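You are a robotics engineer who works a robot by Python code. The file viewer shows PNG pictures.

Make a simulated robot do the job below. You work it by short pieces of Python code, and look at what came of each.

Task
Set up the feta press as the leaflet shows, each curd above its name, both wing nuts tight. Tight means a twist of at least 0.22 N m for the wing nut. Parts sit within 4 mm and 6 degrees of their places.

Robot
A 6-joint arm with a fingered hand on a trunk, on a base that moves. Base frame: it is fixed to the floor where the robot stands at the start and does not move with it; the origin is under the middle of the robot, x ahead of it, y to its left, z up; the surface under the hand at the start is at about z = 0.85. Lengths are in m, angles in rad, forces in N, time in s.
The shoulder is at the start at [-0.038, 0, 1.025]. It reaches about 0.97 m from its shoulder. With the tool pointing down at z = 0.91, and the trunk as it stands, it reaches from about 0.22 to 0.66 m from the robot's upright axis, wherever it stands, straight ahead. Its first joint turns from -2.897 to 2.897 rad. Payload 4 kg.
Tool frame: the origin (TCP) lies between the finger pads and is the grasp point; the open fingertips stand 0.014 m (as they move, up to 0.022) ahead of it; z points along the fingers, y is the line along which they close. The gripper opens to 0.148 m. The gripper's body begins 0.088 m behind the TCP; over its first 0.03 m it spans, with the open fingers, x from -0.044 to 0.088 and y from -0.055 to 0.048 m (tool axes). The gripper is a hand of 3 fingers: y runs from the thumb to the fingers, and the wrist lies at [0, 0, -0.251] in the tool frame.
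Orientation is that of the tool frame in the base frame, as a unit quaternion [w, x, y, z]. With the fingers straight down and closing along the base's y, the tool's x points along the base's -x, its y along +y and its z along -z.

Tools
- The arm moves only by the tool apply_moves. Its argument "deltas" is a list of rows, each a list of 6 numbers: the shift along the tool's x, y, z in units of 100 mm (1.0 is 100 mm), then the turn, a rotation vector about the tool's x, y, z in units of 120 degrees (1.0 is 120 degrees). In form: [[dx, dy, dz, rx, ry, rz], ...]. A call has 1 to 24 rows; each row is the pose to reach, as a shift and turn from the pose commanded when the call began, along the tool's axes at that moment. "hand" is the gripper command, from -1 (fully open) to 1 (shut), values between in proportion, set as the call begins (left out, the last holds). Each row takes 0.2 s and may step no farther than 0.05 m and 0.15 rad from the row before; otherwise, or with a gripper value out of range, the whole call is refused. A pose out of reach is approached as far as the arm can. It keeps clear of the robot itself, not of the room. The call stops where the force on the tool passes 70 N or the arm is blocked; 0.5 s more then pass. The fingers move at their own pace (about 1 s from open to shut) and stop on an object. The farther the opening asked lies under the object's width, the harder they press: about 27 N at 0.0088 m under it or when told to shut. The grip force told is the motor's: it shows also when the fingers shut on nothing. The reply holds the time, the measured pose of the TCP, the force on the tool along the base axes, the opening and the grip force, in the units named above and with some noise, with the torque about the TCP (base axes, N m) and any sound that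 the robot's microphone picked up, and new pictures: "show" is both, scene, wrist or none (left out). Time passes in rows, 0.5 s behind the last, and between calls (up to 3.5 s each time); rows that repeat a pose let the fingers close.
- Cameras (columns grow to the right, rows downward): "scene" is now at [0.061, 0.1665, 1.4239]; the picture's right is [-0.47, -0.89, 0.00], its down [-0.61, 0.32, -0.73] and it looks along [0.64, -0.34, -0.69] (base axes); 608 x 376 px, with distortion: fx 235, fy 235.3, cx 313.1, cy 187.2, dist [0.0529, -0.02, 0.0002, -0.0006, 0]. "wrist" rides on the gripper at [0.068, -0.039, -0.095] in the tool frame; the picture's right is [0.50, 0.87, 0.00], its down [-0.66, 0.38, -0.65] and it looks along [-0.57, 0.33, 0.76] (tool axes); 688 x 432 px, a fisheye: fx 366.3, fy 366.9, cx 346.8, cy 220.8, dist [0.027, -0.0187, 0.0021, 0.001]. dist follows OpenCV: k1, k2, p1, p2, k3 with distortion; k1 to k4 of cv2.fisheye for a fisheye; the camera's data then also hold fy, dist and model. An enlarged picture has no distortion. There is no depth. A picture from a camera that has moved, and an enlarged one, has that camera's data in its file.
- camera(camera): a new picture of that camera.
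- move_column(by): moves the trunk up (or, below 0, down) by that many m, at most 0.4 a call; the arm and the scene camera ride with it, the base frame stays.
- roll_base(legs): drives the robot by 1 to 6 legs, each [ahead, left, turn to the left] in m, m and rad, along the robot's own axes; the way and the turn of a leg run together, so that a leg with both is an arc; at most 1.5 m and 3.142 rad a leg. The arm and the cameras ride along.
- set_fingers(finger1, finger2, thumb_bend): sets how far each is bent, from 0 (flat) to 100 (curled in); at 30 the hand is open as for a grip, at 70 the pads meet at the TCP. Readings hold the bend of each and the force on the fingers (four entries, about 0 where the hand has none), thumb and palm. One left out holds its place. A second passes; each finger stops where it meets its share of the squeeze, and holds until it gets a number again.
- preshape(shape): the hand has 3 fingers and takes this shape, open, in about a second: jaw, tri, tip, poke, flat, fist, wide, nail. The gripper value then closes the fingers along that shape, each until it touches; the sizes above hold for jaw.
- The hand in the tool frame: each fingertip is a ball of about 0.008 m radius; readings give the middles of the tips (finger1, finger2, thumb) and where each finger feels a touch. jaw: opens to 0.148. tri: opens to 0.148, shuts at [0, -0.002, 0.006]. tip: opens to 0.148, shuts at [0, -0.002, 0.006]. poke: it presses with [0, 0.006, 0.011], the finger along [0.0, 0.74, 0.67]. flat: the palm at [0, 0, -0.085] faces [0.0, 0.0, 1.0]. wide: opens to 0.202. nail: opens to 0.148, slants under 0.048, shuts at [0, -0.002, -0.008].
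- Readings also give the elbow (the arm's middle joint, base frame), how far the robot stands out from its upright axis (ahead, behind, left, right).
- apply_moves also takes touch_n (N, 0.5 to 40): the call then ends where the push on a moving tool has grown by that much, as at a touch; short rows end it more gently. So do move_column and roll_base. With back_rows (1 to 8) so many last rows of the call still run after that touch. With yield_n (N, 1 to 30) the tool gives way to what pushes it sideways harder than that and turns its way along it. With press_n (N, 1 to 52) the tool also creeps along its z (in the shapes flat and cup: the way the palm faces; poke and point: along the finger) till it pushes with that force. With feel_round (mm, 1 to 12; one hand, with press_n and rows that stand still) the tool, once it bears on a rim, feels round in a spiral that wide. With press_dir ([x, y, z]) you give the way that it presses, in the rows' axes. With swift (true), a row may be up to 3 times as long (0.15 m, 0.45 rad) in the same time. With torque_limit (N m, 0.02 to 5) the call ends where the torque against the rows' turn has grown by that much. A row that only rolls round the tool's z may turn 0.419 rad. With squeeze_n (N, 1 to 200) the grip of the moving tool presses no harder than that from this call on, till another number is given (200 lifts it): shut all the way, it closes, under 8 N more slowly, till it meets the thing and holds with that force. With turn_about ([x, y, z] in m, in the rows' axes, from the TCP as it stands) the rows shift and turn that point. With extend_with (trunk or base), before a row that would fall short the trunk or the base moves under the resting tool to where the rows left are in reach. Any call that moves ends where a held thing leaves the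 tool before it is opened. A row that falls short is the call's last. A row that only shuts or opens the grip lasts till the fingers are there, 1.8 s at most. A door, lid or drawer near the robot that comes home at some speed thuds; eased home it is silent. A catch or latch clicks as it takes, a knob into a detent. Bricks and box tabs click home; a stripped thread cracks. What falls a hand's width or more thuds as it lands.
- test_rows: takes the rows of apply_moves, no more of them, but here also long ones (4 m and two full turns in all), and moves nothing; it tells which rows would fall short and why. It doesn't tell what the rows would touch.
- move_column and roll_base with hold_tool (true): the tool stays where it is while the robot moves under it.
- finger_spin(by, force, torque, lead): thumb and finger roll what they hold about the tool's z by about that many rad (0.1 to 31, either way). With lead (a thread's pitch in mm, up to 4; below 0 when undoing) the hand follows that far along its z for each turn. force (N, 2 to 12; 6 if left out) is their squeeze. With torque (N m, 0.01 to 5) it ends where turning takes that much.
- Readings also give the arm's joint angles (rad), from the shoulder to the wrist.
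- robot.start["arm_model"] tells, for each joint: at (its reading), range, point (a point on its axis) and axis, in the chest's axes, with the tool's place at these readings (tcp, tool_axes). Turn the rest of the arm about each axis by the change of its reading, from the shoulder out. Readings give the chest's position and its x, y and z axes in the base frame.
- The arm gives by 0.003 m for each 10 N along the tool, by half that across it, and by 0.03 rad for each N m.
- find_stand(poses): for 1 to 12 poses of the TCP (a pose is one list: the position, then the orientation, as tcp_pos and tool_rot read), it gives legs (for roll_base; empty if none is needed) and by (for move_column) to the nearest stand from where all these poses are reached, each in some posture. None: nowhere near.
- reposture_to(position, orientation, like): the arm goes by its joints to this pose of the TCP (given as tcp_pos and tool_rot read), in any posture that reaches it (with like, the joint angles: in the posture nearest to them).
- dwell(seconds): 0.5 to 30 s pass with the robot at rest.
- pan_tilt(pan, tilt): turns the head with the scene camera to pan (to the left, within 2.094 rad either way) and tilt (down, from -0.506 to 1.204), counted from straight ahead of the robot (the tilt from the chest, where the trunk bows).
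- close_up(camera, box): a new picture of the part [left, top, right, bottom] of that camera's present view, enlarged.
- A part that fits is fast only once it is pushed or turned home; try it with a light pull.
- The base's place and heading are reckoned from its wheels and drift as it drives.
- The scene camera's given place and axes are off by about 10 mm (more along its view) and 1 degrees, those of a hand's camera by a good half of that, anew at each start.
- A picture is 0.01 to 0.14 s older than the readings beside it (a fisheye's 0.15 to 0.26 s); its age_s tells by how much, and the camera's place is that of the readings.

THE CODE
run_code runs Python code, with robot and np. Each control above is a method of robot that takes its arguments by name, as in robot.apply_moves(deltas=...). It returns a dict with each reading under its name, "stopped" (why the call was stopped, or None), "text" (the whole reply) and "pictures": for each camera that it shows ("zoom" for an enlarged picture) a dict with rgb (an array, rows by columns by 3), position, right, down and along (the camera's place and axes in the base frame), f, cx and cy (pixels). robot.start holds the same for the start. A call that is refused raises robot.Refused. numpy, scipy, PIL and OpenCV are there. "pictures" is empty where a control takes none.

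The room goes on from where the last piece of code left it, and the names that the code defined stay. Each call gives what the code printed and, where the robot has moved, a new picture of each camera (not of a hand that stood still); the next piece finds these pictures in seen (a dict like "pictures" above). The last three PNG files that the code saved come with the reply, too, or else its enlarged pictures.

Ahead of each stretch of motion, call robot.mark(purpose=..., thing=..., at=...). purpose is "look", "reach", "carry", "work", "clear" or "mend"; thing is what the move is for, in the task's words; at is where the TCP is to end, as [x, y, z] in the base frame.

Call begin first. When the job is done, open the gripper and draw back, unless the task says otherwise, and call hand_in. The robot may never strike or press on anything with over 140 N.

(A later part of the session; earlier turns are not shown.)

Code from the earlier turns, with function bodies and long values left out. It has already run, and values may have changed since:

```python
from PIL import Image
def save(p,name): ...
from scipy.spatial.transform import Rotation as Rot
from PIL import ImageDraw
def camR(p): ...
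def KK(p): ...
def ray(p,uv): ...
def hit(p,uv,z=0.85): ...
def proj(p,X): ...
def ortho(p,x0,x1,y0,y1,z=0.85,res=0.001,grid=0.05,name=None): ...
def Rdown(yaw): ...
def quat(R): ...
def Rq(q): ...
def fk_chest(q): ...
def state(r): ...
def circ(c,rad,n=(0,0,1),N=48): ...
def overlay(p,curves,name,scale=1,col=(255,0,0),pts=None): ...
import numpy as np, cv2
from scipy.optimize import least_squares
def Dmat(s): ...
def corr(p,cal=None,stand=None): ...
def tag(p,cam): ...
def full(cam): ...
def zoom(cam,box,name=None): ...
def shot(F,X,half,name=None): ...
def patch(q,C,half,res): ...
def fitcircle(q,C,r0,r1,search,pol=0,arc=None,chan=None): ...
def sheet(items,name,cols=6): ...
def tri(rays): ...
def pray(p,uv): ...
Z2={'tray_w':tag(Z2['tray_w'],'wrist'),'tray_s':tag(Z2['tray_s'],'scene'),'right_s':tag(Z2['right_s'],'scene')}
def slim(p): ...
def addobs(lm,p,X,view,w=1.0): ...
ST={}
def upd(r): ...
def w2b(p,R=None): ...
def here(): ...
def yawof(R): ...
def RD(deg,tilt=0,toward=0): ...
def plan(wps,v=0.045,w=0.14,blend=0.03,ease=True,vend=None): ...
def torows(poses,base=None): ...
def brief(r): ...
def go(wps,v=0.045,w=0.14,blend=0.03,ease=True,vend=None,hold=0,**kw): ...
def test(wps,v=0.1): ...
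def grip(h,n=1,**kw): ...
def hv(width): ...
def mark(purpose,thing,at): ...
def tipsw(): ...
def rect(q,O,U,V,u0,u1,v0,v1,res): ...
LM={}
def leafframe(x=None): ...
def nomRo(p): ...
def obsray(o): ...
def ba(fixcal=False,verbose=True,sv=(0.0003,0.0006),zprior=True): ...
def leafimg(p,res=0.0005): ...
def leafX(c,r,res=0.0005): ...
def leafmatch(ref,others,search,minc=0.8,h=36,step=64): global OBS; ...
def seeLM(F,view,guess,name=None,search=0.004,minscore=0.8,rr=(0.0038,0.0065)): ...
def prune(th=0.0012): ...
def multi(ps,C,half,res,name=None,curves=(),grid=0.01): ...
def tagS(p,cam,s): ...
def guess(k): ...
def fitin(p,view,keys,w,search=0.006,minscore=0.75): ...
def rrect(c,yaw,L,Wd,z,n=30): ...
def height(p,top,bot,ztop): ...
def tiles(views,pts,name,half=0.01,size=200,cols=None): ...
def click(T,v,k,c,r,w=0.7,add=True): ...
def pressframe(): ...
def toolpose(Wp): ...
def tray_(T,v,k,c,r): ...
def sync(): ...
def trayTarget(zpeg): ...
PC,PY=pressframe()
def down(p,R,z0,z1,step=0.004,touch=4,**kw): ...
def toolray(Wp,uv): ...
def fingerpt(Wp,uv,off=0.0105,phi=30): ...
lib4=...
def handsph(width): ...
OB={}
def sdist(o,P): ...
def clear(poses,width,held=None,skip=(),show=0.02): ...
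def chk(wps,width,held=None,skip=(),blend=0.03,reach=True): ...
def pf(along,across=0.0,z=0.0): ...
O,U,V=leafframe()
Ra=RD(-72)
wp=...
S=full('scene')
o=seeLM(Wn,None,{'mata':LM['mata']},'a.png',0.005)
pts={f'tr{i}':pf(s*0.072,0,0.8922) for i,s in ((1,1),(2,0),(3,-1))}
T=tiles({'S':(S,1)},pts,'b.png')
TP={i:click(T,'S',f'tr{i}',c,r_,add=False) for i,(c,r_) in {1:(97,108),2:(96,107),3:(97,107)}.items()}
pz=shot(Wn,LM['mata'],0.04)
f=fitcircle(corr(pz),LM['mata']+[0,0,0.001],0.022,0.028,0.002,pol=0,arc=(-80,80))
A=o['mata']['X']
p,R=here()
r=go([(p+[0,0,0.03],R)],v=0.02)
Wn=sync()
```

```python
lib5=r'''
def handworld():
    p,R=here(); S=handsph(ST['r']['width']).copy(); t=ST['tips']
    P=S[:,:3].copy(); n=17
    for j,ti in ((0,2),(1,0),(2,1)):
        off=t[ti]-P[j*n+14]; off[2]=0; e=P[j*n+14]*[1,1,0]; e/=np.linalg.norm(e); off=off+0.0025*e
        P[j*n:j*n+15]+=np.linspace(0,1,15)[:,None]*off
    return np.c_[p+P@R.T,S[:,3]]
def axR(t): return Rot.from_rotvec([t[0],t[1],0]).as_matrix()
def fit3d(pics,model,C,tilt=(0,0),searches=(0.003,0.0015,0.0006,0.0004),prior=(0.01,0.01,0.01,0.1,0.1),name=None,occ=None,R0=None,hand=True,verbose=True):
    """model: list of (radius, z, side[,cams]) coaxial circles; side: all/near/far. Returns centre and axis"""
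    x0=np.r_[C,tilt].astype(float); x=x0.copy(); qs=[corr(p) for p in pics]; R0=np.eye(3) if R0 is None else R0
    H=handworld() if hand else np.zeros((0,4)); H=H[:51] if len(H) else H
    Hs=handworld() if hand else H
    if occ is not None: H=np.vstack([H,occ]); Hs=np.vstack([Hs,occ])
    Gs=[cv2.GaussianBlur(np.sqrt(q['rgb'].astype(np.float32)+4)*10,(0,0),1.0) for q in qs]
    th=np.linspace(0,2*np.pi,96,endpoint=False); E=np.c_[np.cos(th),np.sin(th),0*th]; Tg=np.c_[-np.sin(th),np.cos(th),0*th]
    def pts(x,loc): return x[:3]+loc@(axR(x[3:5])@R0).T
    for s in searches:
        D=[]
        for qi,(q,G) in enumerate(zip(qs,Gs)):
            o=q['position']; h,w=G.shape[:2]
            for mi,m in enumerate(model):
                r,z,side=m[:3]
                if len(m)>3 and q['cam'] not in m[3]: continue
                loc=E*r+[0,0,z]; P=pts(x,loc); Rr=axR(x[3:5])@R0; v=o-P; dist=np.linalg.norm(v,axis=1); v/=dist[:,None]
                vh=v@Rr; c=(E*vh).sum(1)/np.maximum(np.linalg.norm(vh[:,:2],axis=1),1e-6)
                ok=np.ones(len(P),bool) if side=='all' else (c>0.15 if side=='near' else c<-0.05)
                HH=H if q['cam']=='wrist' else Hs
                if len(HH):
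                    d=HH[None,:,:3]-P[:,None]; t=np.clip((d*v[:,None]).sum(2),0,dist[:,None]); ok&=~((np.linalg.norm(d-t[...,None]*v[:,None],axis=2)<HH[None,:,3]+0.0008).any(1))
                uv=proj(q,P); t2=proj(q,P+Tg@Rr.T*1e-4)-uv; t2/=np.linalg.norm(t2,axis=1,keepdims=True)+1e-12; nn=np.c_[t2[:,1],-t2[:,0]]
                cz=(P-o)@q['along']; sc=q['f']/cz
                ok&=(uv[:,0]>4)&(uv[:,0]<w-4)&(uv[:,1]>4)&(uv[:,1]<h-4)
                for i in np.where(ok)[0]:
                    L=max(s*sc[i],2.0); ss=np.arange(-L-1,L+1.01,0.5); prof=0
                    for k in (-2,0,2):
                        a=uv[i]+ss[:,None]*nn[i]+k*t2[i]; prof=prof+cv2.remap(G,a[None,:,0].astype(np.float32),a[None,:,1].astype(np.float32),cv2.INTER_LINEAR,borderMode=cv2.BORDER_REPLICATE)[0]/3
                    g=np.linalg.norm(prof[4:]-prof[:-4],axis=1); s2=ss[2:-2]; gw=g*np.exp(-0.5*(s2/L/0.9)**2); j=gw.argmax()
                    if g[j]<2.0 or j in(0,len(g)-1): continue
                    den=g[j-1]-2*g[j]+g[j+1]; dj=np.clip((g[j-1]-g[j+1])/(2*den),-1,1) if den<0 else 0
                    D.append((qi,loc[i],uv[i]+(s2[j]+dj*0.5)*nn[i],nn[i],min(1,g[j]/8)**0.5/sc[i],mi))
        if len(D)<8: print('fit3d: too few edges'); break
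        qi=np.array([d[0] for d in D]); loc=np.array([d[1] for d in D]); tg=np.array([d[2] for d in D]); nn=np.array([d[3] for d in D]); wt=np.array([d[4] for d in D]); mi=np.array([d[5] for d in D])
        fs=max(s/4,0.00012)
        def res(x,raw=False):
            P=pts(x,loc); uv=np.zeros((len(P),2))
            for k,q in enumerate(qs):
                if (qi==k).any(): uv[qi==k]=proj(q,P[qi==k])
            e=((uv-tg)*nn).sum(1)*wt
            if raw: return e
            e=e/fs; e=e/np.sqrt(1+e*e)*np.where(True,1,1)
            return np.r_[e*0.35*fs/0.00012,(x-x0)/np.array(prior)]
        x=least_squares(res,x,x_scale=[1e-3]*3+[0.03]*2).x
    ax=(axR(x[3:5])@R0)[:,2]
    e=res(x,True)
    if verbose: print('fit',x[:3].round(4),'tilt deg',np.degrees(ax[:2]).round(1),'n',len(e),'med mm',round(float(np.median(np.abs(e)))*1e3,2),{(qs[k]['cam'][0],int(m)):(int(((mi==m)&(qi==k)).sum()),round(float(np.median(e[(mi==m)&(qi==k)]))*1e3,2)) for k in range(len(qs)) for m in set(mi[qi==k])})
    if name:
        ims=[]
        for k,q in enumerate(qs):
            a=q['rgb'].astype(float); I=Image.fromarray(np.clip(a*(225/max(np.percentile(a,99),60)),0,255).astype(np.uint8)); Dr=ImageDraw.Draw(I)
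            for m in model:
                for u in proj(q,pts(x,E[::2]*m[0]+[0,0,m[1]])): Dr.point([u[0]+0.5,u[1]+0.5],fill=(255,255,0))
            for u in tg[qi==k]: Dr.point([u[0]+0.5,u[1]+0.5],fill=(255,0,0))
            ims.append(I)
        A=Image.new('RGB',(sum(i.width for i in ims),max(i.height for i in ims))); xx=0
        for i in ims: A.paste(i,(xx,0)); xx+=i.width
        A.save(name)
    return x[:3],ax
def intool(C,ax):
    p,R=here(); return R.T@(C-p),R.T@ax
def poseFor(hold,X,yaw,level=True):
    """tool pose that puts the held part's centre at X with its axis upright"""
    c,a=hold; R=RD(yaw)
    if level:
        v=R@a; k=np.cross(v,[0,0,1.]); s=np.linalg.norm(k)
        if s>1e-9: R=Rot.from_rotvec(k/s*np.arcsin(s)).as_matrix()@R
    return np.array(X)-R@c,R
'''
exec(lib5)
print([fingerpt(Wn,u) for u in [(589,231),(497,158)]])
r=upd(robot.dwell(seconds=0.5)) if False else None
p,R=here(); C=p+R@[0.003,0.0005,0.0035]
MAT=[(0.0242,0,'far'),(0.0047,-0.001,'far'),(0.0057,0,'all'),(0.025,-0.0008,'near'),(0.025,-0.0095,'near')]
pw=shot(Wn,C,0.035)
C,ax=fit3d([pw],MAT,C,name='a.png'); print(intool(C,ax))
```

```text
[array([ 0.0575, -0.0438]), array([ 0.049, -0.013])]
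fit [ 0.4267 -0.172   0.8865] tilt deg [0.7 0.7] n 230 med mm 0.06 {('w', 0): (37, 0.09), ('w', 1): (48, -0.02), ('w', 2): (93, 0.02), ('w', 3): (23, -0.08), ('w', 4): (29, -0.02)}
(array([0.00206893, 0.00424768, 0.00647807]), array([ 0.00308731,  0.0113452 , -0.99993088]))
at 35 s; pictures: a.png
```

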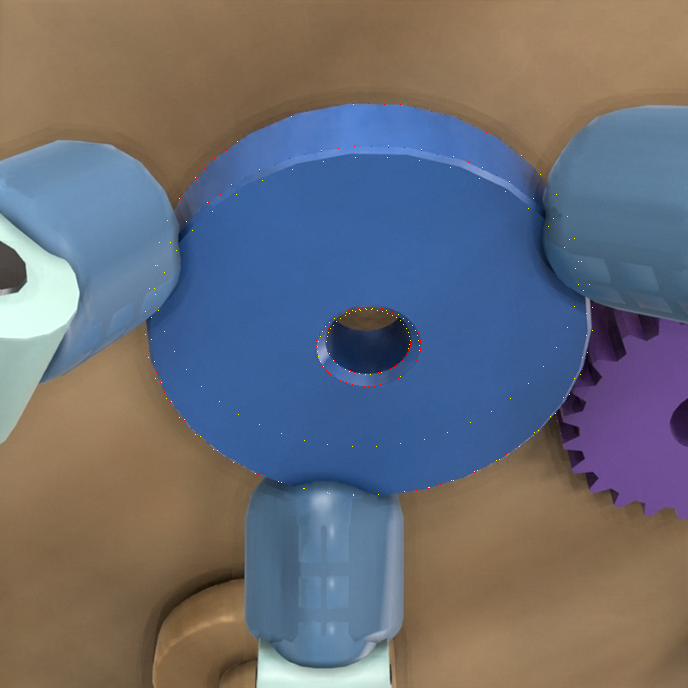

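```python
for k in (1.0,0.98,0.965):
    M=[(m[0]*k,m[1],m[2]) for m in MAT]
    fit3d([pz],M,np.r_[A[:2],0.8608],hand=False,prior=(0.01,0.01,0.01,0.005,0.005))
S=full('scene'); ps=shot(S,C,0.04)
M=[(m[0]*0.98,m[1],m[2]) for m in MAT]
C2,ax=fit3d([pw,ps],M,p+R@[0.003,0.003,0.005],name='a.png'); print(intool(C2,ax))
```

```text
fit [ 0.4249 -0.1778  0.8584] tilt deg [ 0.1 -0.1] n 253 med mm 0.07 {('w', 0): (50, 0.08), ('w', 1): (48, -0.05), ('w', 2): (87, -0.02), ('w', 3): (34, -0.09), ('w', 4): (34, 0.06)}
fit [ 0.4238 -0.1768  0.8605] tilt deg [ 0. -0.] n 253 med mm 0.07 {('w', 0): (50, 0.1), ('w', 1): (48, -0.05), ('w', 2): (87, -0.02), ('w', 3): (34, -0.06), ('w', 4): (34, 0.03)}
fit [ 0.423  -0.1761  0.8622] tilt deg [ 0. -0.] n 252 med mm 0.06 {('w', 0): (48, 0.11), ('w', 1): (48, -0.04), ('w', 2): (88, -0.01), ('w', 3): (34, -0.04), ('w', 4): (34, 0.0)}
fit [ 0.4257 -0.1711  0.8881] tilt deg [0.6 0.8] n 251 med mm 0.05 {('w', 0): (37, 0.08), ('w', 1): (48, -0.01), ('w', 2): (92, 0.02), ('w', 3): (22, -0.06), ('w', 4): (29, -0.01), ('s', 1): (8, -0.05), ('s', 2): (14, -0.36), ('s', 3): (1, 0.14)}
(array([0.0031662 , 0.00355558, 0.00490041]), array([ 0.00653662,  0.01004346, -0.9999282 ]))
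at 35 s; pictures: a.png
```

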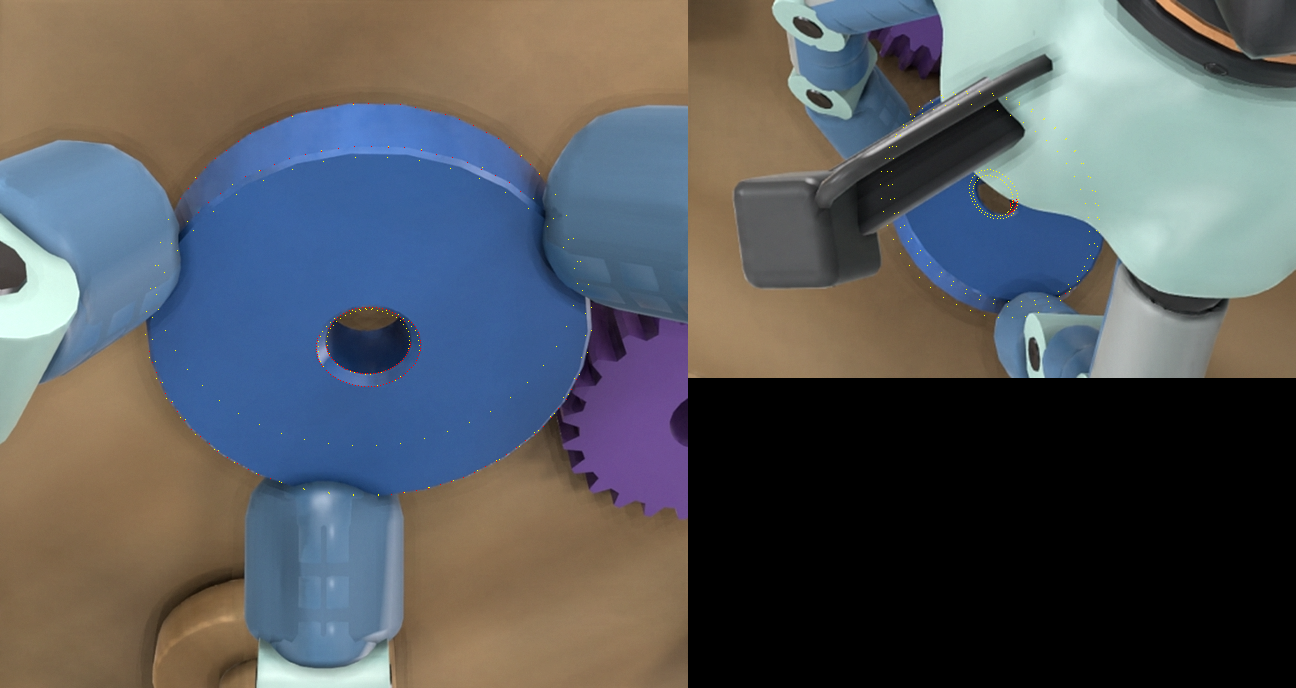

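```python
MAT=M; hold=intool(C2,ax)
TC=(TP[1]+TP[2]+TP[3])/3; a=np.radians(PY); UA=np.array([-np.sin(a),np.cos(a),0]); VA=np.array([np.cos(a),np.sin(a),0])
for nm,c,hx,hy in (('trayF',-VA*0.0415,0.0015,0.115),('trayB',VA*0.0415,0.0015,0.115),('trayL',UA*0.114,0.043,0.0015),('trayR',-UA*0.114,0.043,0.0015)):
    OB[nm]=('box',*(TC+c)[:2],PY,hx,hy,0.88,0.900)
pH,RH=poseFor(hold,np.r_[TP[3][:2],0.912],-54.3)
wp=[((0.415,-0.14,0.935),RD(-68)),((0.415,-0.02,0.945),RD(-58)),(pH+[-0.02,0.003,0.025],RH),(pH,RH)]
chk(wp,0.047,held=[[0.003,0.003,0.005,0.022]],skip=('trayF','trayB','trayR'))
print(clear([(pH-[0,0,d],RH) for d in (0.0,)],0.047),clear([(pH-[0,0,d],RH) for d in (0.011,)],0.047))
r=go(wp,v=0.04,blend=0.025,hold=2)
Wn=sync(); S=full('scene'); p,R=here(); C=p+R@hold[0]
C,ax=fit3d([shot(Wn,C,0.035),shot(S,C,0.04)],MAT,C,name='a.png'); hold=intool(C,ax); print(hold,(C-TP[3]).round(4),r['bend'])
T=tiles({'S':(S,1),'W':(Wn,1)},{'tr1':TP[1],'tr2':TP[2],'pFR':LM['pFR'],'pBR':LM['pBR'],'pR':LM['pR']},'b.png')
```

```text
clear mm (of 34): {'base': (9.4, 33), 'postR': (11.5, 33)}
every row is in reach
{'trayF': (6.3, 0), 'trayB': (8.3, 0), 'postR': (11.5, 0), 'trayR': (13.0, 0)} {'trayF': (-1.1, 0), 'trayB': (1.8, 0), 'trayR': (8.4, 0), 'postR': (11.3, 0), 'base': (12.2, 0)}
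t37.7 p[ 0.5041 -0.0012  0.9184] yaw-54.4 tilt1.1 F[0.1, 0.1, 0.0] M[-0.02, 0.03, 0.0] w0.0445 ff10.3 [9.2, 7.8, 0.0, 0.0, 7.3, 0.0] stop=None mean force: [-0.37, 0.14, -0.26] touch: [[0.0249, 0.0139, 0.005], [-0.0189, 0.0116, 0.0049], [0.0016, -0.0209, 0.0055]] joints allow a turn about the tool's z of: [2.793, -3.142]
fit [0.5041 0.0034 0.9124] tilt deg [ 0.3 -0.1] n 364 med mm 0.09 {('w', 0): (41, 0.1), ('w', 1): (48, -0.04), ('w', 2): (88, 0.02), ('w', 3): (24, -0.05), ('w', 4): (29, -0.04), ('s', 0): (4, 0.53), ('s', 1): (42, 0.1), ('s', 2): (61, -0.17), ('s', 3): (9, -0.17), ('s', 4): (18, -0.15)}
(array([0.00337551, 0.00379156, 0.00477976]), array([ 0.00688139,  0.013485  , -0.99988539])) [-0.     -0.002   0.0202] [56.0, 60.0, 59.0]
at 38 s; pictures: scene, wrist, a.png, b.png
```

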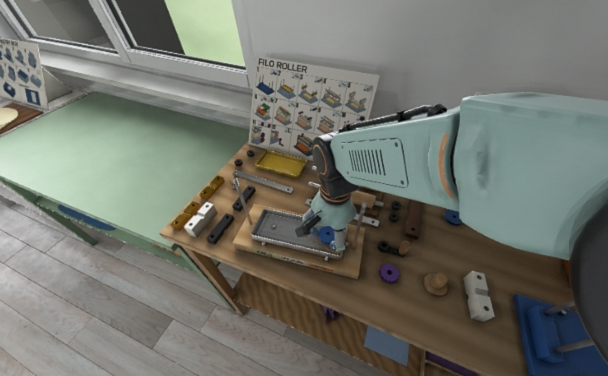

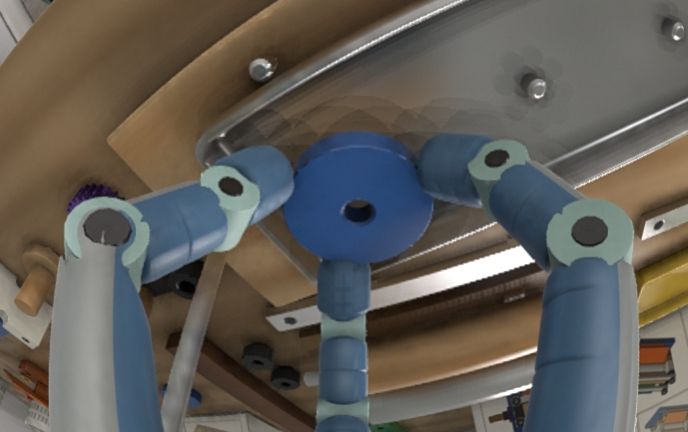

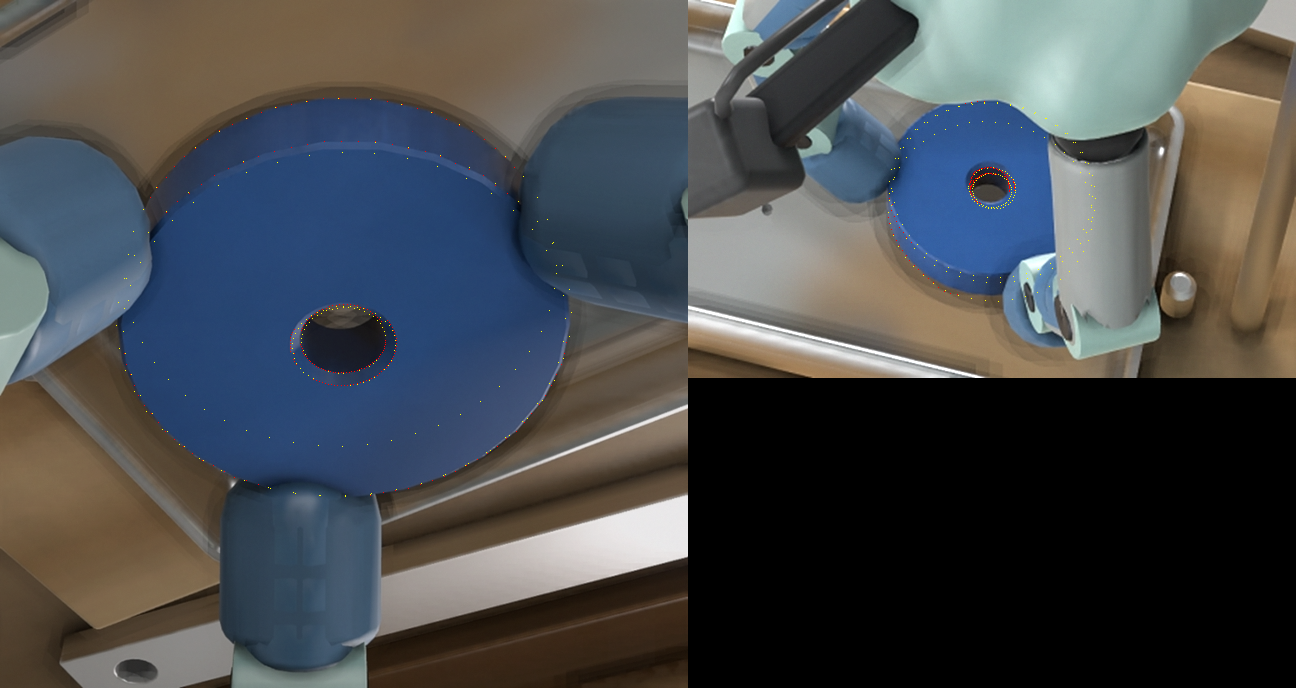

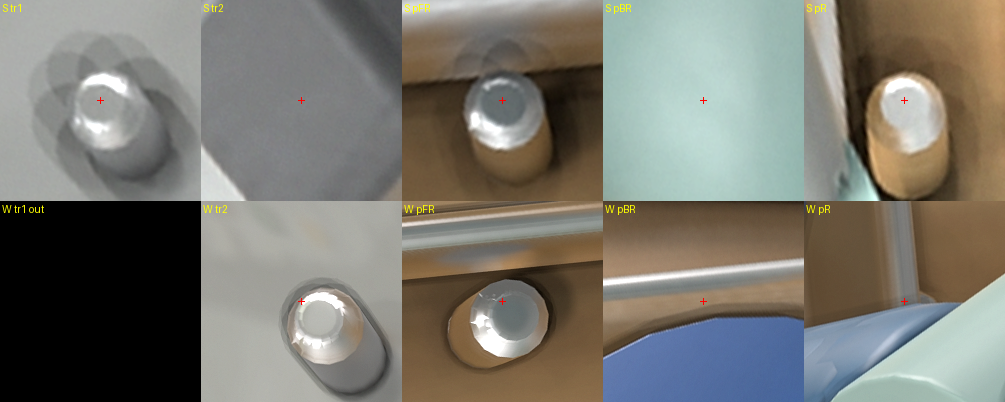

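```python
PEGM=[(0.0024,0,'all'),(0.00385,-0.0015,'near')]
def relfix(Wn,marks,name=None,search=0.003,half=0.009):
    """where the wrist camera sees known marks: returns the shift (seen - map)"""
    q=corr(Wn); o=q['position']; A=np.eye(3)*np.array([1e-4,1e-4,4e-3]); b=np.zeros(3); it=[]
    for k,(X,kind) in marks.items():
        p=shot(Wn,X,half+search)
        if p is None: continue
        if kind=='hole': f=fitcircle(corr(p),np.array(X),0.0042,0.0064,search,pol=1); Y=f['X']; im=f['img']; good=f['score']>0.75
        else:
            f=fitcircle(corr(p),np.array(X),0.0022,0.0026,search,pol=0); best=None
            f2=fitcircle(corr(p),np.array(X)-[0,0,0.0015],0.0036,0.0041,search,pol=0); 
            Y0=f2['X']+[0,0,0.0015]
            Y,_=fit3d([p],PEGM,Y0,searches=(0.0006,0.0004,0.0003),prior=(0.01,0.01,1e-5,1e-4,1e-4),hand=False,verbose=False); good=f2['score']>0.45
            im,n=patch(corr(p),np.array(X),0.007,0.00007); im=Image.fromarray(np.clip(im*(215/max(np.percentile(im,98),50)),0,255).astype(np.uint8)).resize((200,200)); D=ImageDraw.Draw(im)
            for c in circ(Y,0.0024,N=24): D.point([n-(c[1]-X[1])/0.00007,n-(c[0]-X[0])/0.00007],fill=(255,0,0))
            f=f2
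        it.append((f"{k} {((Y-X)*1e3).round(1)} s{f['score']:.2f} {'' if good else 'NO'}",im))
        if good:
            d=Y-o; w=(0.12/np.linalg.norm(d))**2; d/=np.linalg.norm(d); Mx=(np.eye(3)-np.outer(d,d))*w; A+=Mx; b+=Mx@(o-X)
    if name: sheet(it,name)
    d=np.linalg.solve(A,b); print('relfix mm',(d*1e3).round(2),[t for t,_ in it]); return d
print(here()[0].round(4))
d=relfix(Wn,{'tr2':(TP[2],'peg'),'pFR':(LM['pFR'],'peg'),'s1a':(LM['s1a'],'hole')},'a.png')
```

```text
[ 0.5029 -0.0016  0.9171]
relfix mm [-1.12 -1.45 -1.06] ['tr2 [-1.5 -1.9 -0. ] s0.68 ', 'pFR [-1.5 -1.2  0. ] s0.91 ', 's1a [-2.6  0.4  0. ] s0.85 ']
at 38 s; pictures: a.png
```

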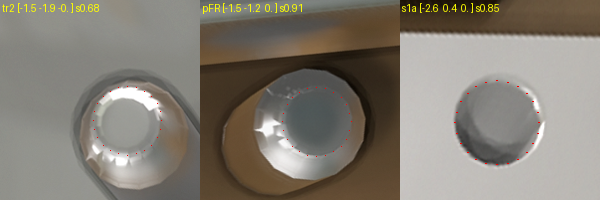

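```python
def shiftpose(d):
    p,R=here(); ST['pos']=w2b(p-d)
hold=(np.array([0.0032,0.0036,0.0049]),hold[1])
shiftpose(d)
pH,RH=poseFor(hold,np.r_[TP[3][:2],0.912],-54.3); print((pH-here()[0]).round(4))
r=down(pH,RH,0.914,0.899,0.003,2.5)
Wn=sync(); p,R=here(); C=p+R@hold[0]; print(p.round(4))
C,ax=fit3d([shot(Wn,C,0.035)],MAT,C,name='a.png'); print(intool(C,ax))
```

```text
[-0.001   0.0008 -0.0013]
t39.3 p[ 0.503  -0.0004  0.8987] yaw-54.4 tilt1.0 F[-0.7, -0.5, 0.6] M[-0.02, -0.01, 0.01] w0.0445 ff10.0 [9.6, 8.3, 0.1, 0.0, 7.3, 0.0] stop=None touch: [[0.0249, 0.0152, 0.0051], [-0.0196, 0.0125, 0.0049], [0.0012, -0.021, 0.005]] joints allow a turn about the tool's z of: [2.793, -3.142]
[0.5025 0.0005 0.8995]
fit [0.5038 0.0054 0.8947] tilt deg [-0.5  0.2] n 234 med mm 0.05 {('w', 0): (41, 0.1), ('w', 1): (48, -0.01), ('w', 2): (92, 0.02), ('w', 3): (24, -0.06), ('w', 4): (29, -0.02)}
(array([0.00325426, 0.00386228, 0.00490733]), array([ 0.00923215,  0.01150135, -0.99989124]))
at 39 s; pictures: scene, wrist, a.png
```

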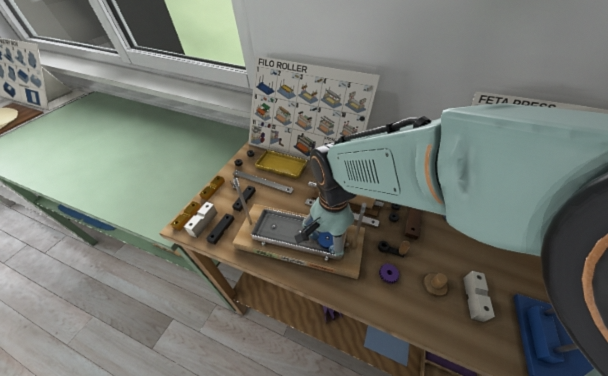

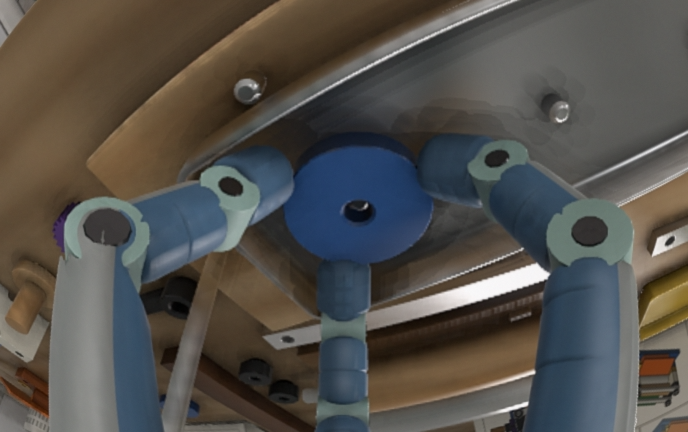

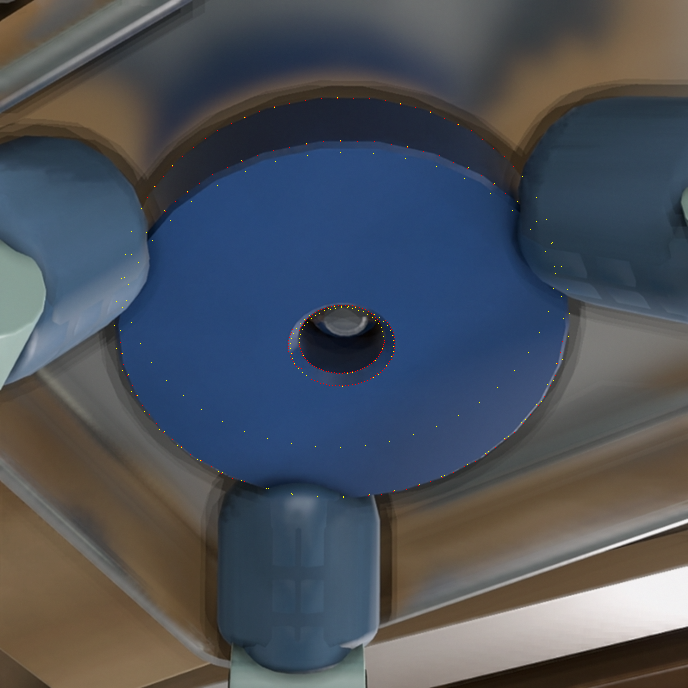

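```python
def ease_off(n=2.5):
    b=ST['r']['bend']; r=upd(robot.set_fingers(finger1=b[0]-n,finger2=b[1]-n,thumb_bend=b[2]-n)); brief(r); print(r['bend'],ST['tips'].tolist()); return r
mark('clear','first mat',(0.503,0.0,0.94))
r=ease_off(2.5)
Wn=sync(); p,R=here(); C=p+R@hold[0]
C,ax=fit3d([shot(Wn,C,0.035)],MAT,C,name='a.png'); print(intool(C,ax))
```

```text
t40.6 p[ 0.5033 -0.0005  0.8985] yaw-54.4 tilt1.1 F[0.6, 0.0, 1.0] M[-0.03, -0.07, -0.03] w0.0472 ff0.1 [0.0, 0.5, 0.0, 0.0, 0.1, 0.0] stop=None mean force: [-0.46, 0.07, 0.71] touch: [-, [-0.0392, 0.0259, 0.0], -]
[53.0, 58.0, 56.0] [[0.0347, 0.0209, 0.0051], [-0.0266, 0.0162, 0.0058], [-0.0001, -0.0311, 0.0055]]
fit [0.5041 0.0053 0.8941] tilt deg [0.2 0.3] n 259 med mm 0.06 {('w', 0): (55, 0.1), ('w', 1): (48, -0.03), ('w', 2): (89, 0.0), ('w', 3): (34, -0.05), ('w', 4): (33, 0.0)}
(array([0.00309517, 0.00396286, 0.00609373]), array([ 0.00246065,  0.02597192, -0.99965964]))
at 41 s; pictures: scene, wrist, a.png
```

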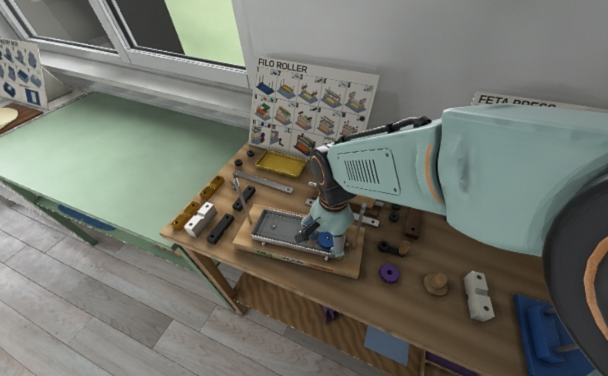

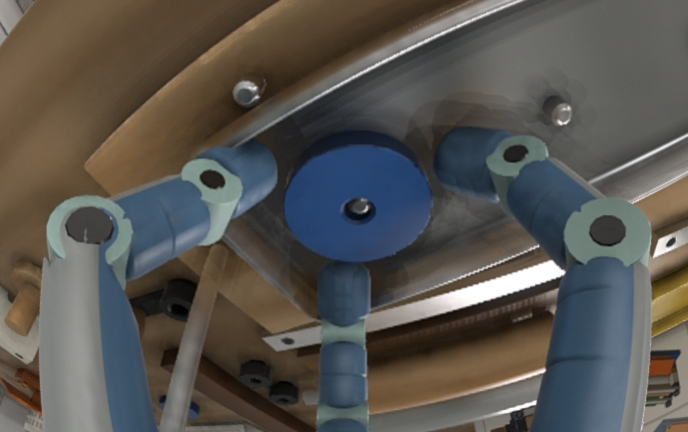

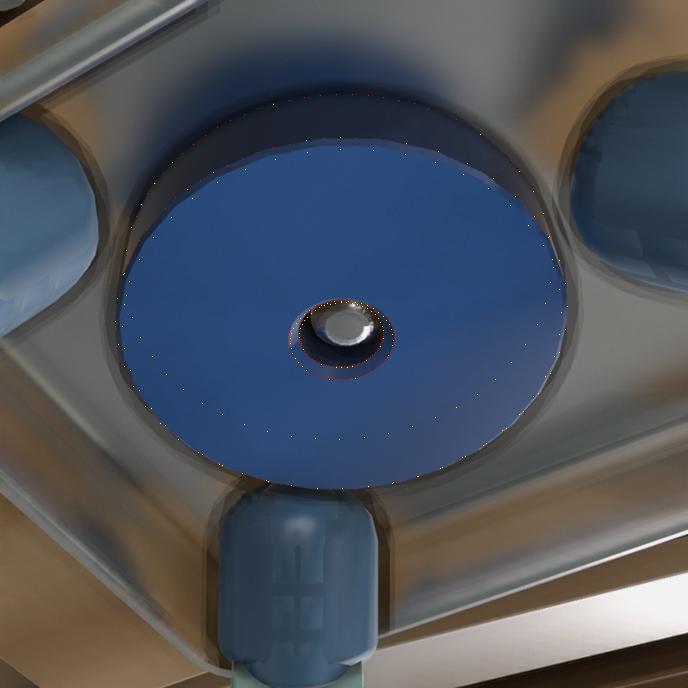

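```python
def sync():
    Wp=full('wrist'); p,R=toolpose(Wp); ST['pos'],ST['R']=w2b(p,R); return Wp
p,R=here()
r=go([(p+[0,0,0.04],R)],v=0.03)
sync(); B=LM['matb']; Rb=RD(-80)
wp=[((0.60,0.015,0.96),RD(-60)),((0.66,-0.10,0.965),RD(-72)),((B[0],B[1],0.925),Rb),((B[0],B[1],0.887),Rb)]
chk(wp+[((B[0],B[1],0.867),Rb)],[0.05,0.068])
mark('reach','second mat',(B[0],B[1],0.867))
r=go(wp,hand=hv(0.066),hold=2)
Wn=sync(); C,ax=fit3d([shot(Wn,B,0.04)],MAT,B+[0,0,0.0007],name='a.png',prior=(0.01,0.01,0.01,0.005,0.005)); print(intool(C,ax),B)
```

```text
t41.7 p[0.5027 0.0001 0.9402] yaw-54.4 tilt1.1 F[-0.5, -0.1, -0.1] M[-0.03, -0.01, 0.01] w0.0486 ff0.1 [0.0, 0.0, 0.1, 0.0, 0.1, 0.0] stop=None joints allow a turn about the tool's z of: [2.793, -3.142]
clear mm (of 61): {'postR': (12.4, 0), 'fol1': (14.0, 60)}
every row is in reach
t44.7 p[ 0.7159 -0.3014  0.8846] yaw-79.4 tilt0.4 F[-0.4, -0.4, 0.1] M[0.04, 0.0, 0.04] w0.0651 ff0.0 [0.1, 0.1, 0.1, 0.0, 0.0, 0.0] stop=None mean force: [0.3, 0.64, -0.24] joints allow a turn about the tool's z of: [3.142, -2.793]
fit [ 0.715  -0.3004  0.8578] tilt deg [-0.  0.] n 245 med mm 0.06 {('w', 0): (44, 0.08), ('w', 1): (48, -0.04), ('w', 2): (87, -0.02), ('w', 3): (33, -0.05), ('w', 4): (33, 0.02)}
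(array([-0.00076972, -0.00051493,  0.02570029]), array([-0.00003082, -0.00804754, -0.99996762])) [ 0.71421445 -0.30231319  0.85980976]
at 45 s; pictures: scene, wrist, a.png
```

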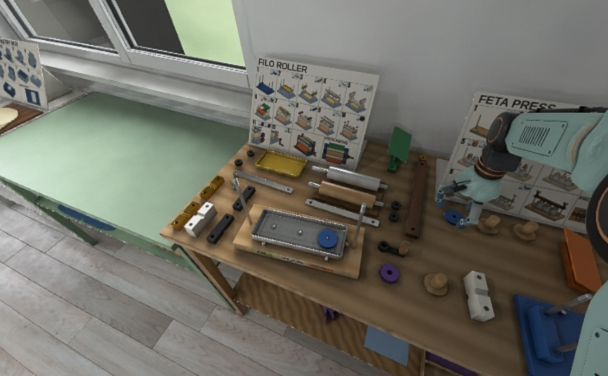

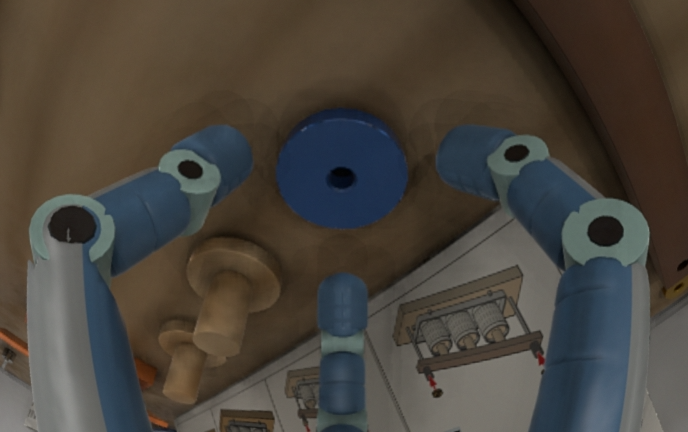

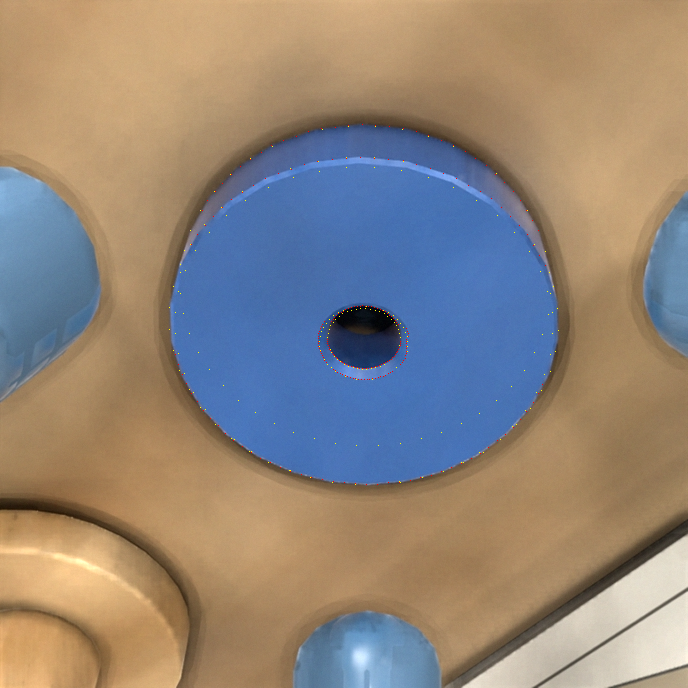

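```python
def settle_on(C,ztool,R=None,v=0.02,off=(0,0)):
    p,R0=here(); R=R0 if R is None else R
    return go([(np.array(C)-R@[off[0],off[1],ztool],R)],v=v)
r=settle_on(C,0.0062,Rb)
r=grip(1.0,squeeze_n=10); print(ST['tips'].tolist())
Wn=sync(); p,R=here(); C=p+R@[0.002,0.002,0.005]
C,ax=fit3d([shot(Wn,C,0.035)],MAT,C,name='a.png',searches=(0.005,0.003,0.0015,0.0006,0.0004)); hold=intool(C,ax); print(hold)
pH,RH=poseFor(hold,np.r_[TP[1][:2],0.912],5.7)
wp=[(p+[0,0,0.04],R),((0.68,-0.12,0.96),RD(-55)),((0.59,0.11,0.96),RD(-5)),(pH+[0.01,-0.003,0.03],RH),(pH,RH)]
chk(wp,0.047,held=[[0.003,0.003,0.005,0.022]],skip=('trayF','trayB','trayL'))
```

```text
t45.6 p[ 0.7162 -0.303   0.865 ] yaw-80.3 tilt0.2 F[-0.8, 0.1, 0.3] M[-0.01, -0.01, 0.01] w0.065 ff0.1 [0.0, 0.2, 0.0, 0.1, 0.0, 0.0] stop=None joints allow a turn about the tool's z of: [3.142, -2.793]
t46.9 p[ 0.7161 -0.3029  0.865 ] yaw-80.3 tilt0.2 F[0.1, -0.3, 0.1] M[-0.04, 0.02, 0.0] w0.0444 ff9.7 [8.4, 8.3, 0.1, 0.1, 8.0, 0.1] stop=None mean force: [-0.23, -0.11, 0.28] touch: [[0.0207, 0.0129, 0.0059], [-0.0211, 0.0122, 0.0063], [0.0001, -0.025, 0.0051]] joints allow a turn about the tool's z of: [3.142, -2.793]
[[0.0262, 0.0147, 0.0059], [-0.0258, 0.0153, 0.0062], [0.0, -0.03, 0.006]]
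fit [ 0.7152 -0.3015  0.8579] tilt deg [ 0.1 -0.4] n 222 med mm 0.06 {('w', 0): (40, 0.11), ('w', 1): (48, -0.02), ('w', 2): (81, 0.02), ('w', 3): (24, -0.07), ('w', 4): (29, -0.01)}
(array([-0.00026446,  0.00034141,  0.00668499]), array([-0.00548218,  0.00229069, -0.99998235]))
clear mm (of 75): {'base': (11.2, 74), 'rollers': (15.5, 27), 'postL': (17.3, 74)}
every row is in reach
at 47 s; pictures: scene, wrist, a.png
```

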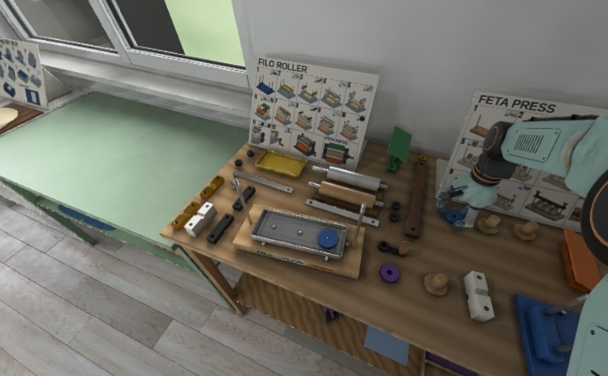

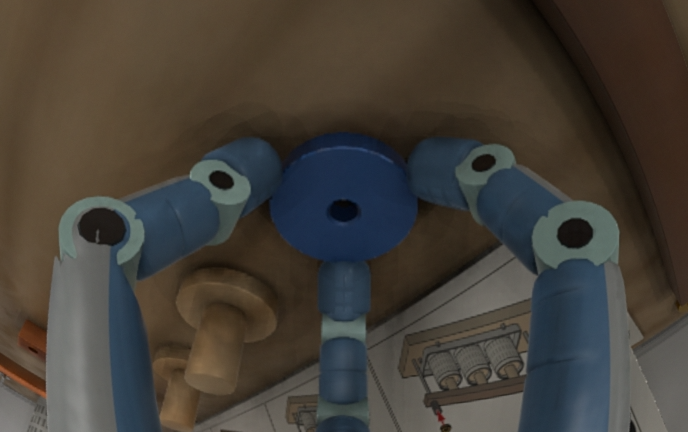

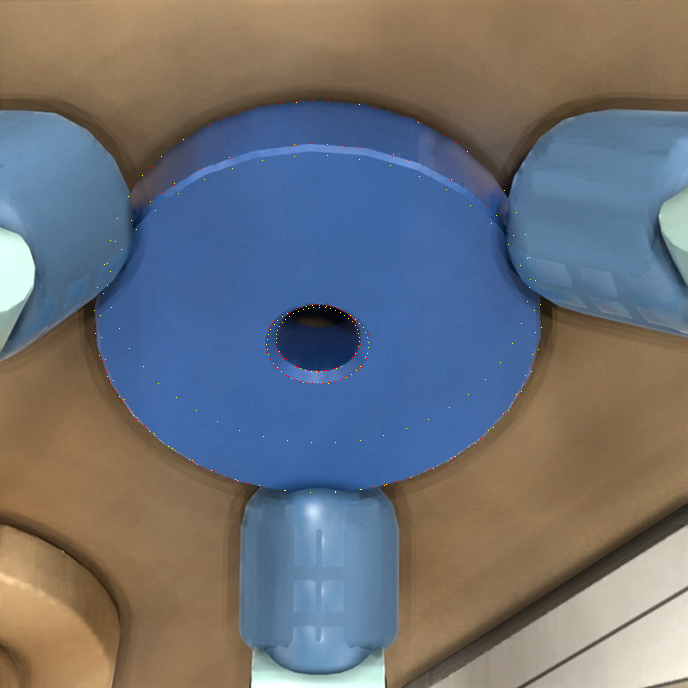

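```python
mark('carry','second mat',TP[1]+[0,0,0.008])
r=go(wp,v=0.045,blend=0.025,hold=2)
Wn=sync(); p,R=here(); C=p+R@hold[0]
C,ax=fit3d([shot(Wn,C,0.035)],MAT,C); hold=intool(C,ax); print(hold)
d=relfix(Wn,{'tr2':(TP[2],'peg'),'pFL':(LM['pFL'],'peg'),'pBL':(LM['pBL'],'peg'),'pL':(LM['pL'],'peg'),'s1b':(LM['s1b'],'hole'),'s2a':(LM['s2a'],'hole')},'a.png',search=0.004)
print((C-d-TP[1]).round(4))
```

```text
t50.7 p[0.4891 0.146  0.9193] yaw5.6 tilt0.6 F[1.0, -0.7, -0.4] M[-0.01, 0.03, 0.02] w0.0444 ff9.6 [9.2, 9.2, 0.1, 0.0, 8.1, 0.0] stop=None mean force: [0.0, 0.41, -0.46] touch: [[0.021, 0.0128, 0.0057], [-0.0202, 0.0134, 0.0056], [-0.0003, -0.0235, 0.0052]] joints allow a turn about the tool's z of: [3.665, -2.269]
fit [0.4891 0.1486 0.9137] tilt deg [-0.7 -0. ] n 231 med mm 0.06 {('w', 0): (41, 0.17), ('w', 1): (48, -0.02), ('w', 2): (91, 0.02), ('w', 3): (23, -0.06), ('w', 4): (28, -0.01)}
(array([-0.00034483,  0.00075418,  0.00553159]), array([ 0.00344507,  0.00730304, -0.9999674 ]))
relfix mm [-0.87  1.71 -0.31] ['tr2 [-0.9  2.   0. ] s0.83 ', 'pFL [-1.1  1.4  0. ] s0.72 ', 'pBL [ 3.5 -4.1 -0. ] s0.34 NO', 'pL [-2.9 -0.4  0. ] s0.35 NO', 's1b [-2.1 -3.   0. ] s0.09 NO', 's2a [-0.5  1.4  0. ] s0.97 ']
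[ 0.0004 -0.0017  0.0218]
at 51 s; pictures: scene, wrist, a.png
```

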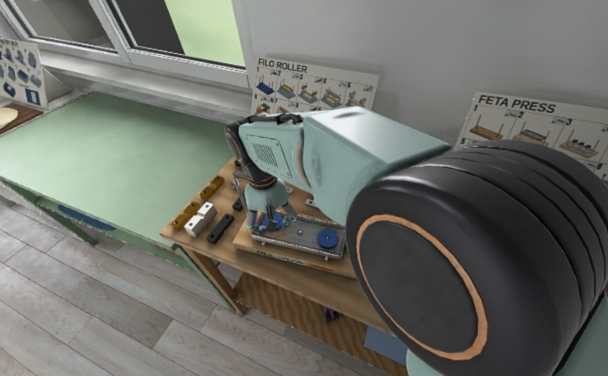

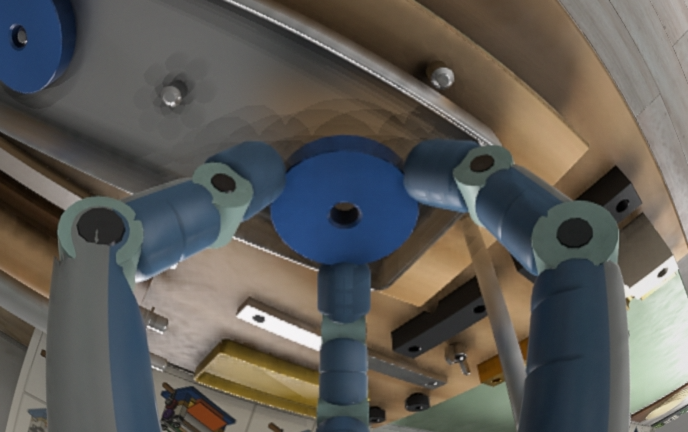

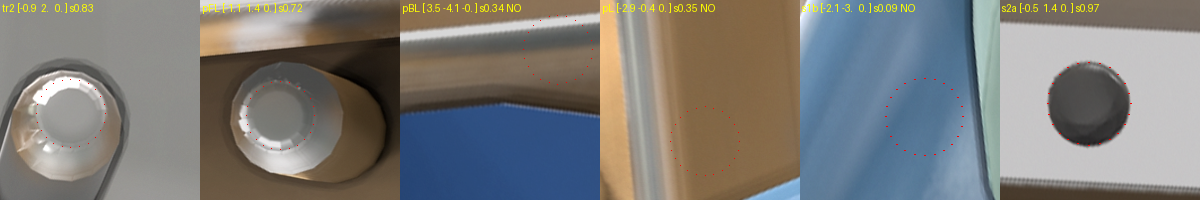

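```python
NW1=zoom('wrist',[435,335,485,385],'b.png'); NW1['position']=np.array(NW1['position'])-d
shiftpose(d)
pH,RH=poseFor(hold,np.r_[TP[1][:2],0.8945],5.7)
r=down(pH,RH,0.915,pH[2],0.004,2.5)
if not r['stopped']:
    mark('clear','second mat',pH+[0,0,0.04])
    r=ease_off(2.0)
Wn=sync(); p,R=here(); C=p+R@hold[0]
C,ax=fit3d([shot(Wn,C,0.035)],MAT,C,name='a.png'); print(intool(C,ax))
```

```text
t52.5 p[0.4896 0.1485 0.9005] yaw5.6 tilt0.2 F[0.2, 0.2, 0.4] M[0.0, -0.01, -0.06] w0.0441 ff9.7 [10.0, 10.4, 0.1, 0.1, 7.9, 0.1] stop=stopped in row 5: the force on the tool changed by as much as was asked; the commanded pose now lies on the row's line, as far along as the tool got touch: [[0.0224, 0.013, 0.0063], [-0.0222, 0.0141, 0.005], [-0.0001, -0.024, 0.0046]] joints allow a turn about the tool's z of: [3.665, -2.269] stopped in row 5: the force on the tool changed by as much as was asked; the commanded pose now lies on the row's line, as far along as the tool got
fit [0.4888 0.1501 0.8944] tilt deg [0.1 0.2] n 231 med mm 0.05 {('w', 0): (41, 0.15), ('w', 1): (48, -0.03), ('w', 2): (92, -0.0), ('w', 3): (22, -0.04), ('w', 4): (28, -0.03)}
(array([-0.00039441,  0.00076131,  0.00549079]), array([-0.00199851,  0.00622354, -0.99997864]))
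at 53 s; pictures: scene, wrist, b.png, a.png
```

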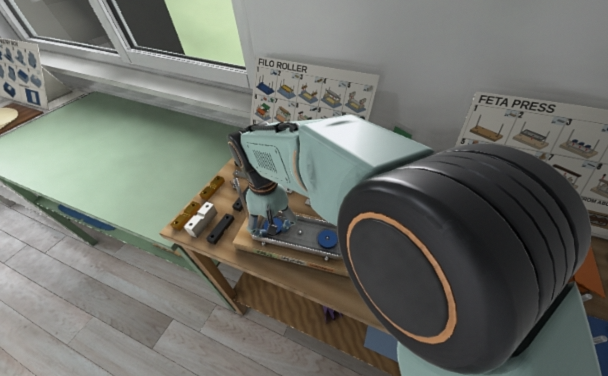

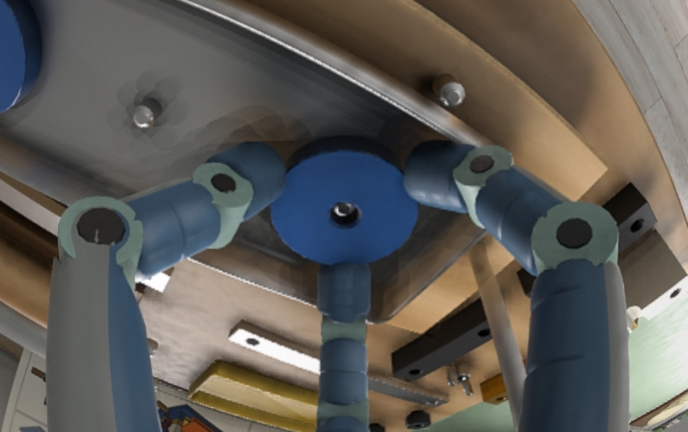

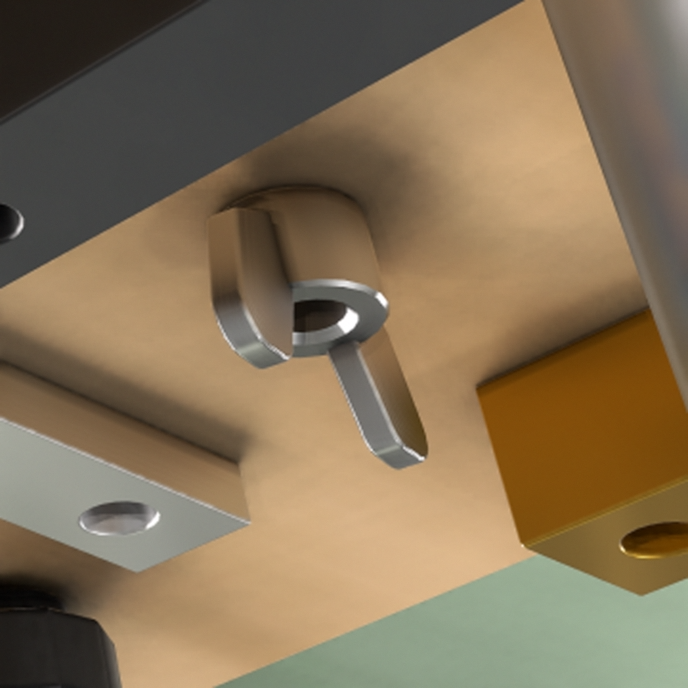

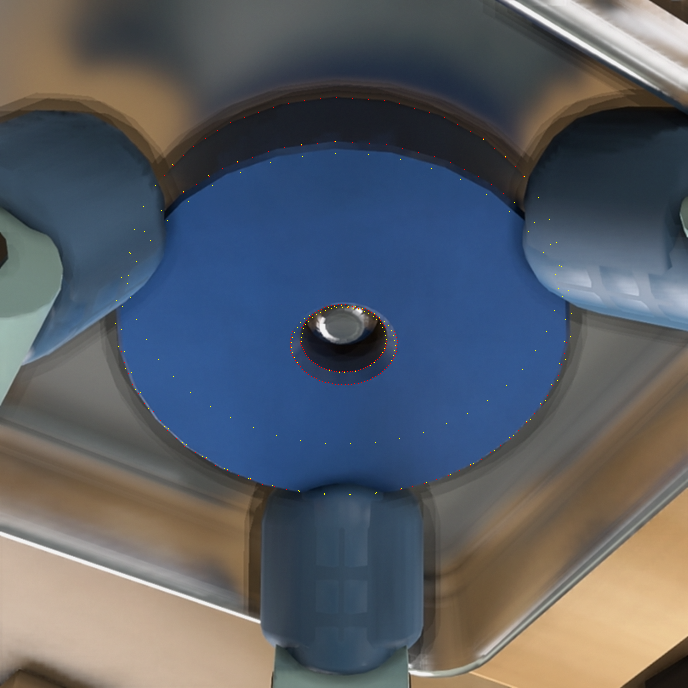

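```python
mark('clear','second mat',pH+[0,0,0.04])
r=ease_off(2.0); sync(); p,R=here()
r=go([(p+[0,0,0.04],R)],v=0.03)
multi([Z2['right_s']],(0.52,-0.72,0.8605),(0.19,0.19),0.0004,'a.png',grid=0.02)
multi([Z2['right_s']],(0.52,-0.72,0.925),(0.19,0.19),0.0004,'b.png',grid=0.02);
```

```text
t53.5 p[0.4899 0.1483 0.9012] yaw5.6 tilt0.2 F[0.9, -2.0, 2.8] M[0.1, 0.02, 0.04] w0.0412 ff4.4 [3.5, 3.8, 0.0, 0.0, 0.1, 0.0] stop=None mean force: [-0.28, -0.74, 1.73] touch: [[0.0412, 0.0205, 0.0025], [-0.0406, 0.021, 0.0019], -]
[57.0, 57.0, 57.0] [[0.0282, 0.0169, 0.0051], [-0.0276, 0.0174, 0.0053], [0.0001, -0.0319, 0.0052]]
t54.4 p[0.4906 0.1501 0.914 ] yaw5.6 tilt0.2 F[0.4, 0.4, 0.0] M[0.01, -0.01, 0.02] w0.0431 ff0.1 [0.1, 0.0, 0.0, 0.0, 0.0, 0.0] stop=stopped in row 3: the held thing left the tool; the commanded pose is now the measured one joints allow a turn about the tool's z of: [3.665, -2.269] stopped in row 3: the held thing left the tool; the commanded pose is now the measured one
at 54 s; pictures: scene, wrist, a.png, b.png
```

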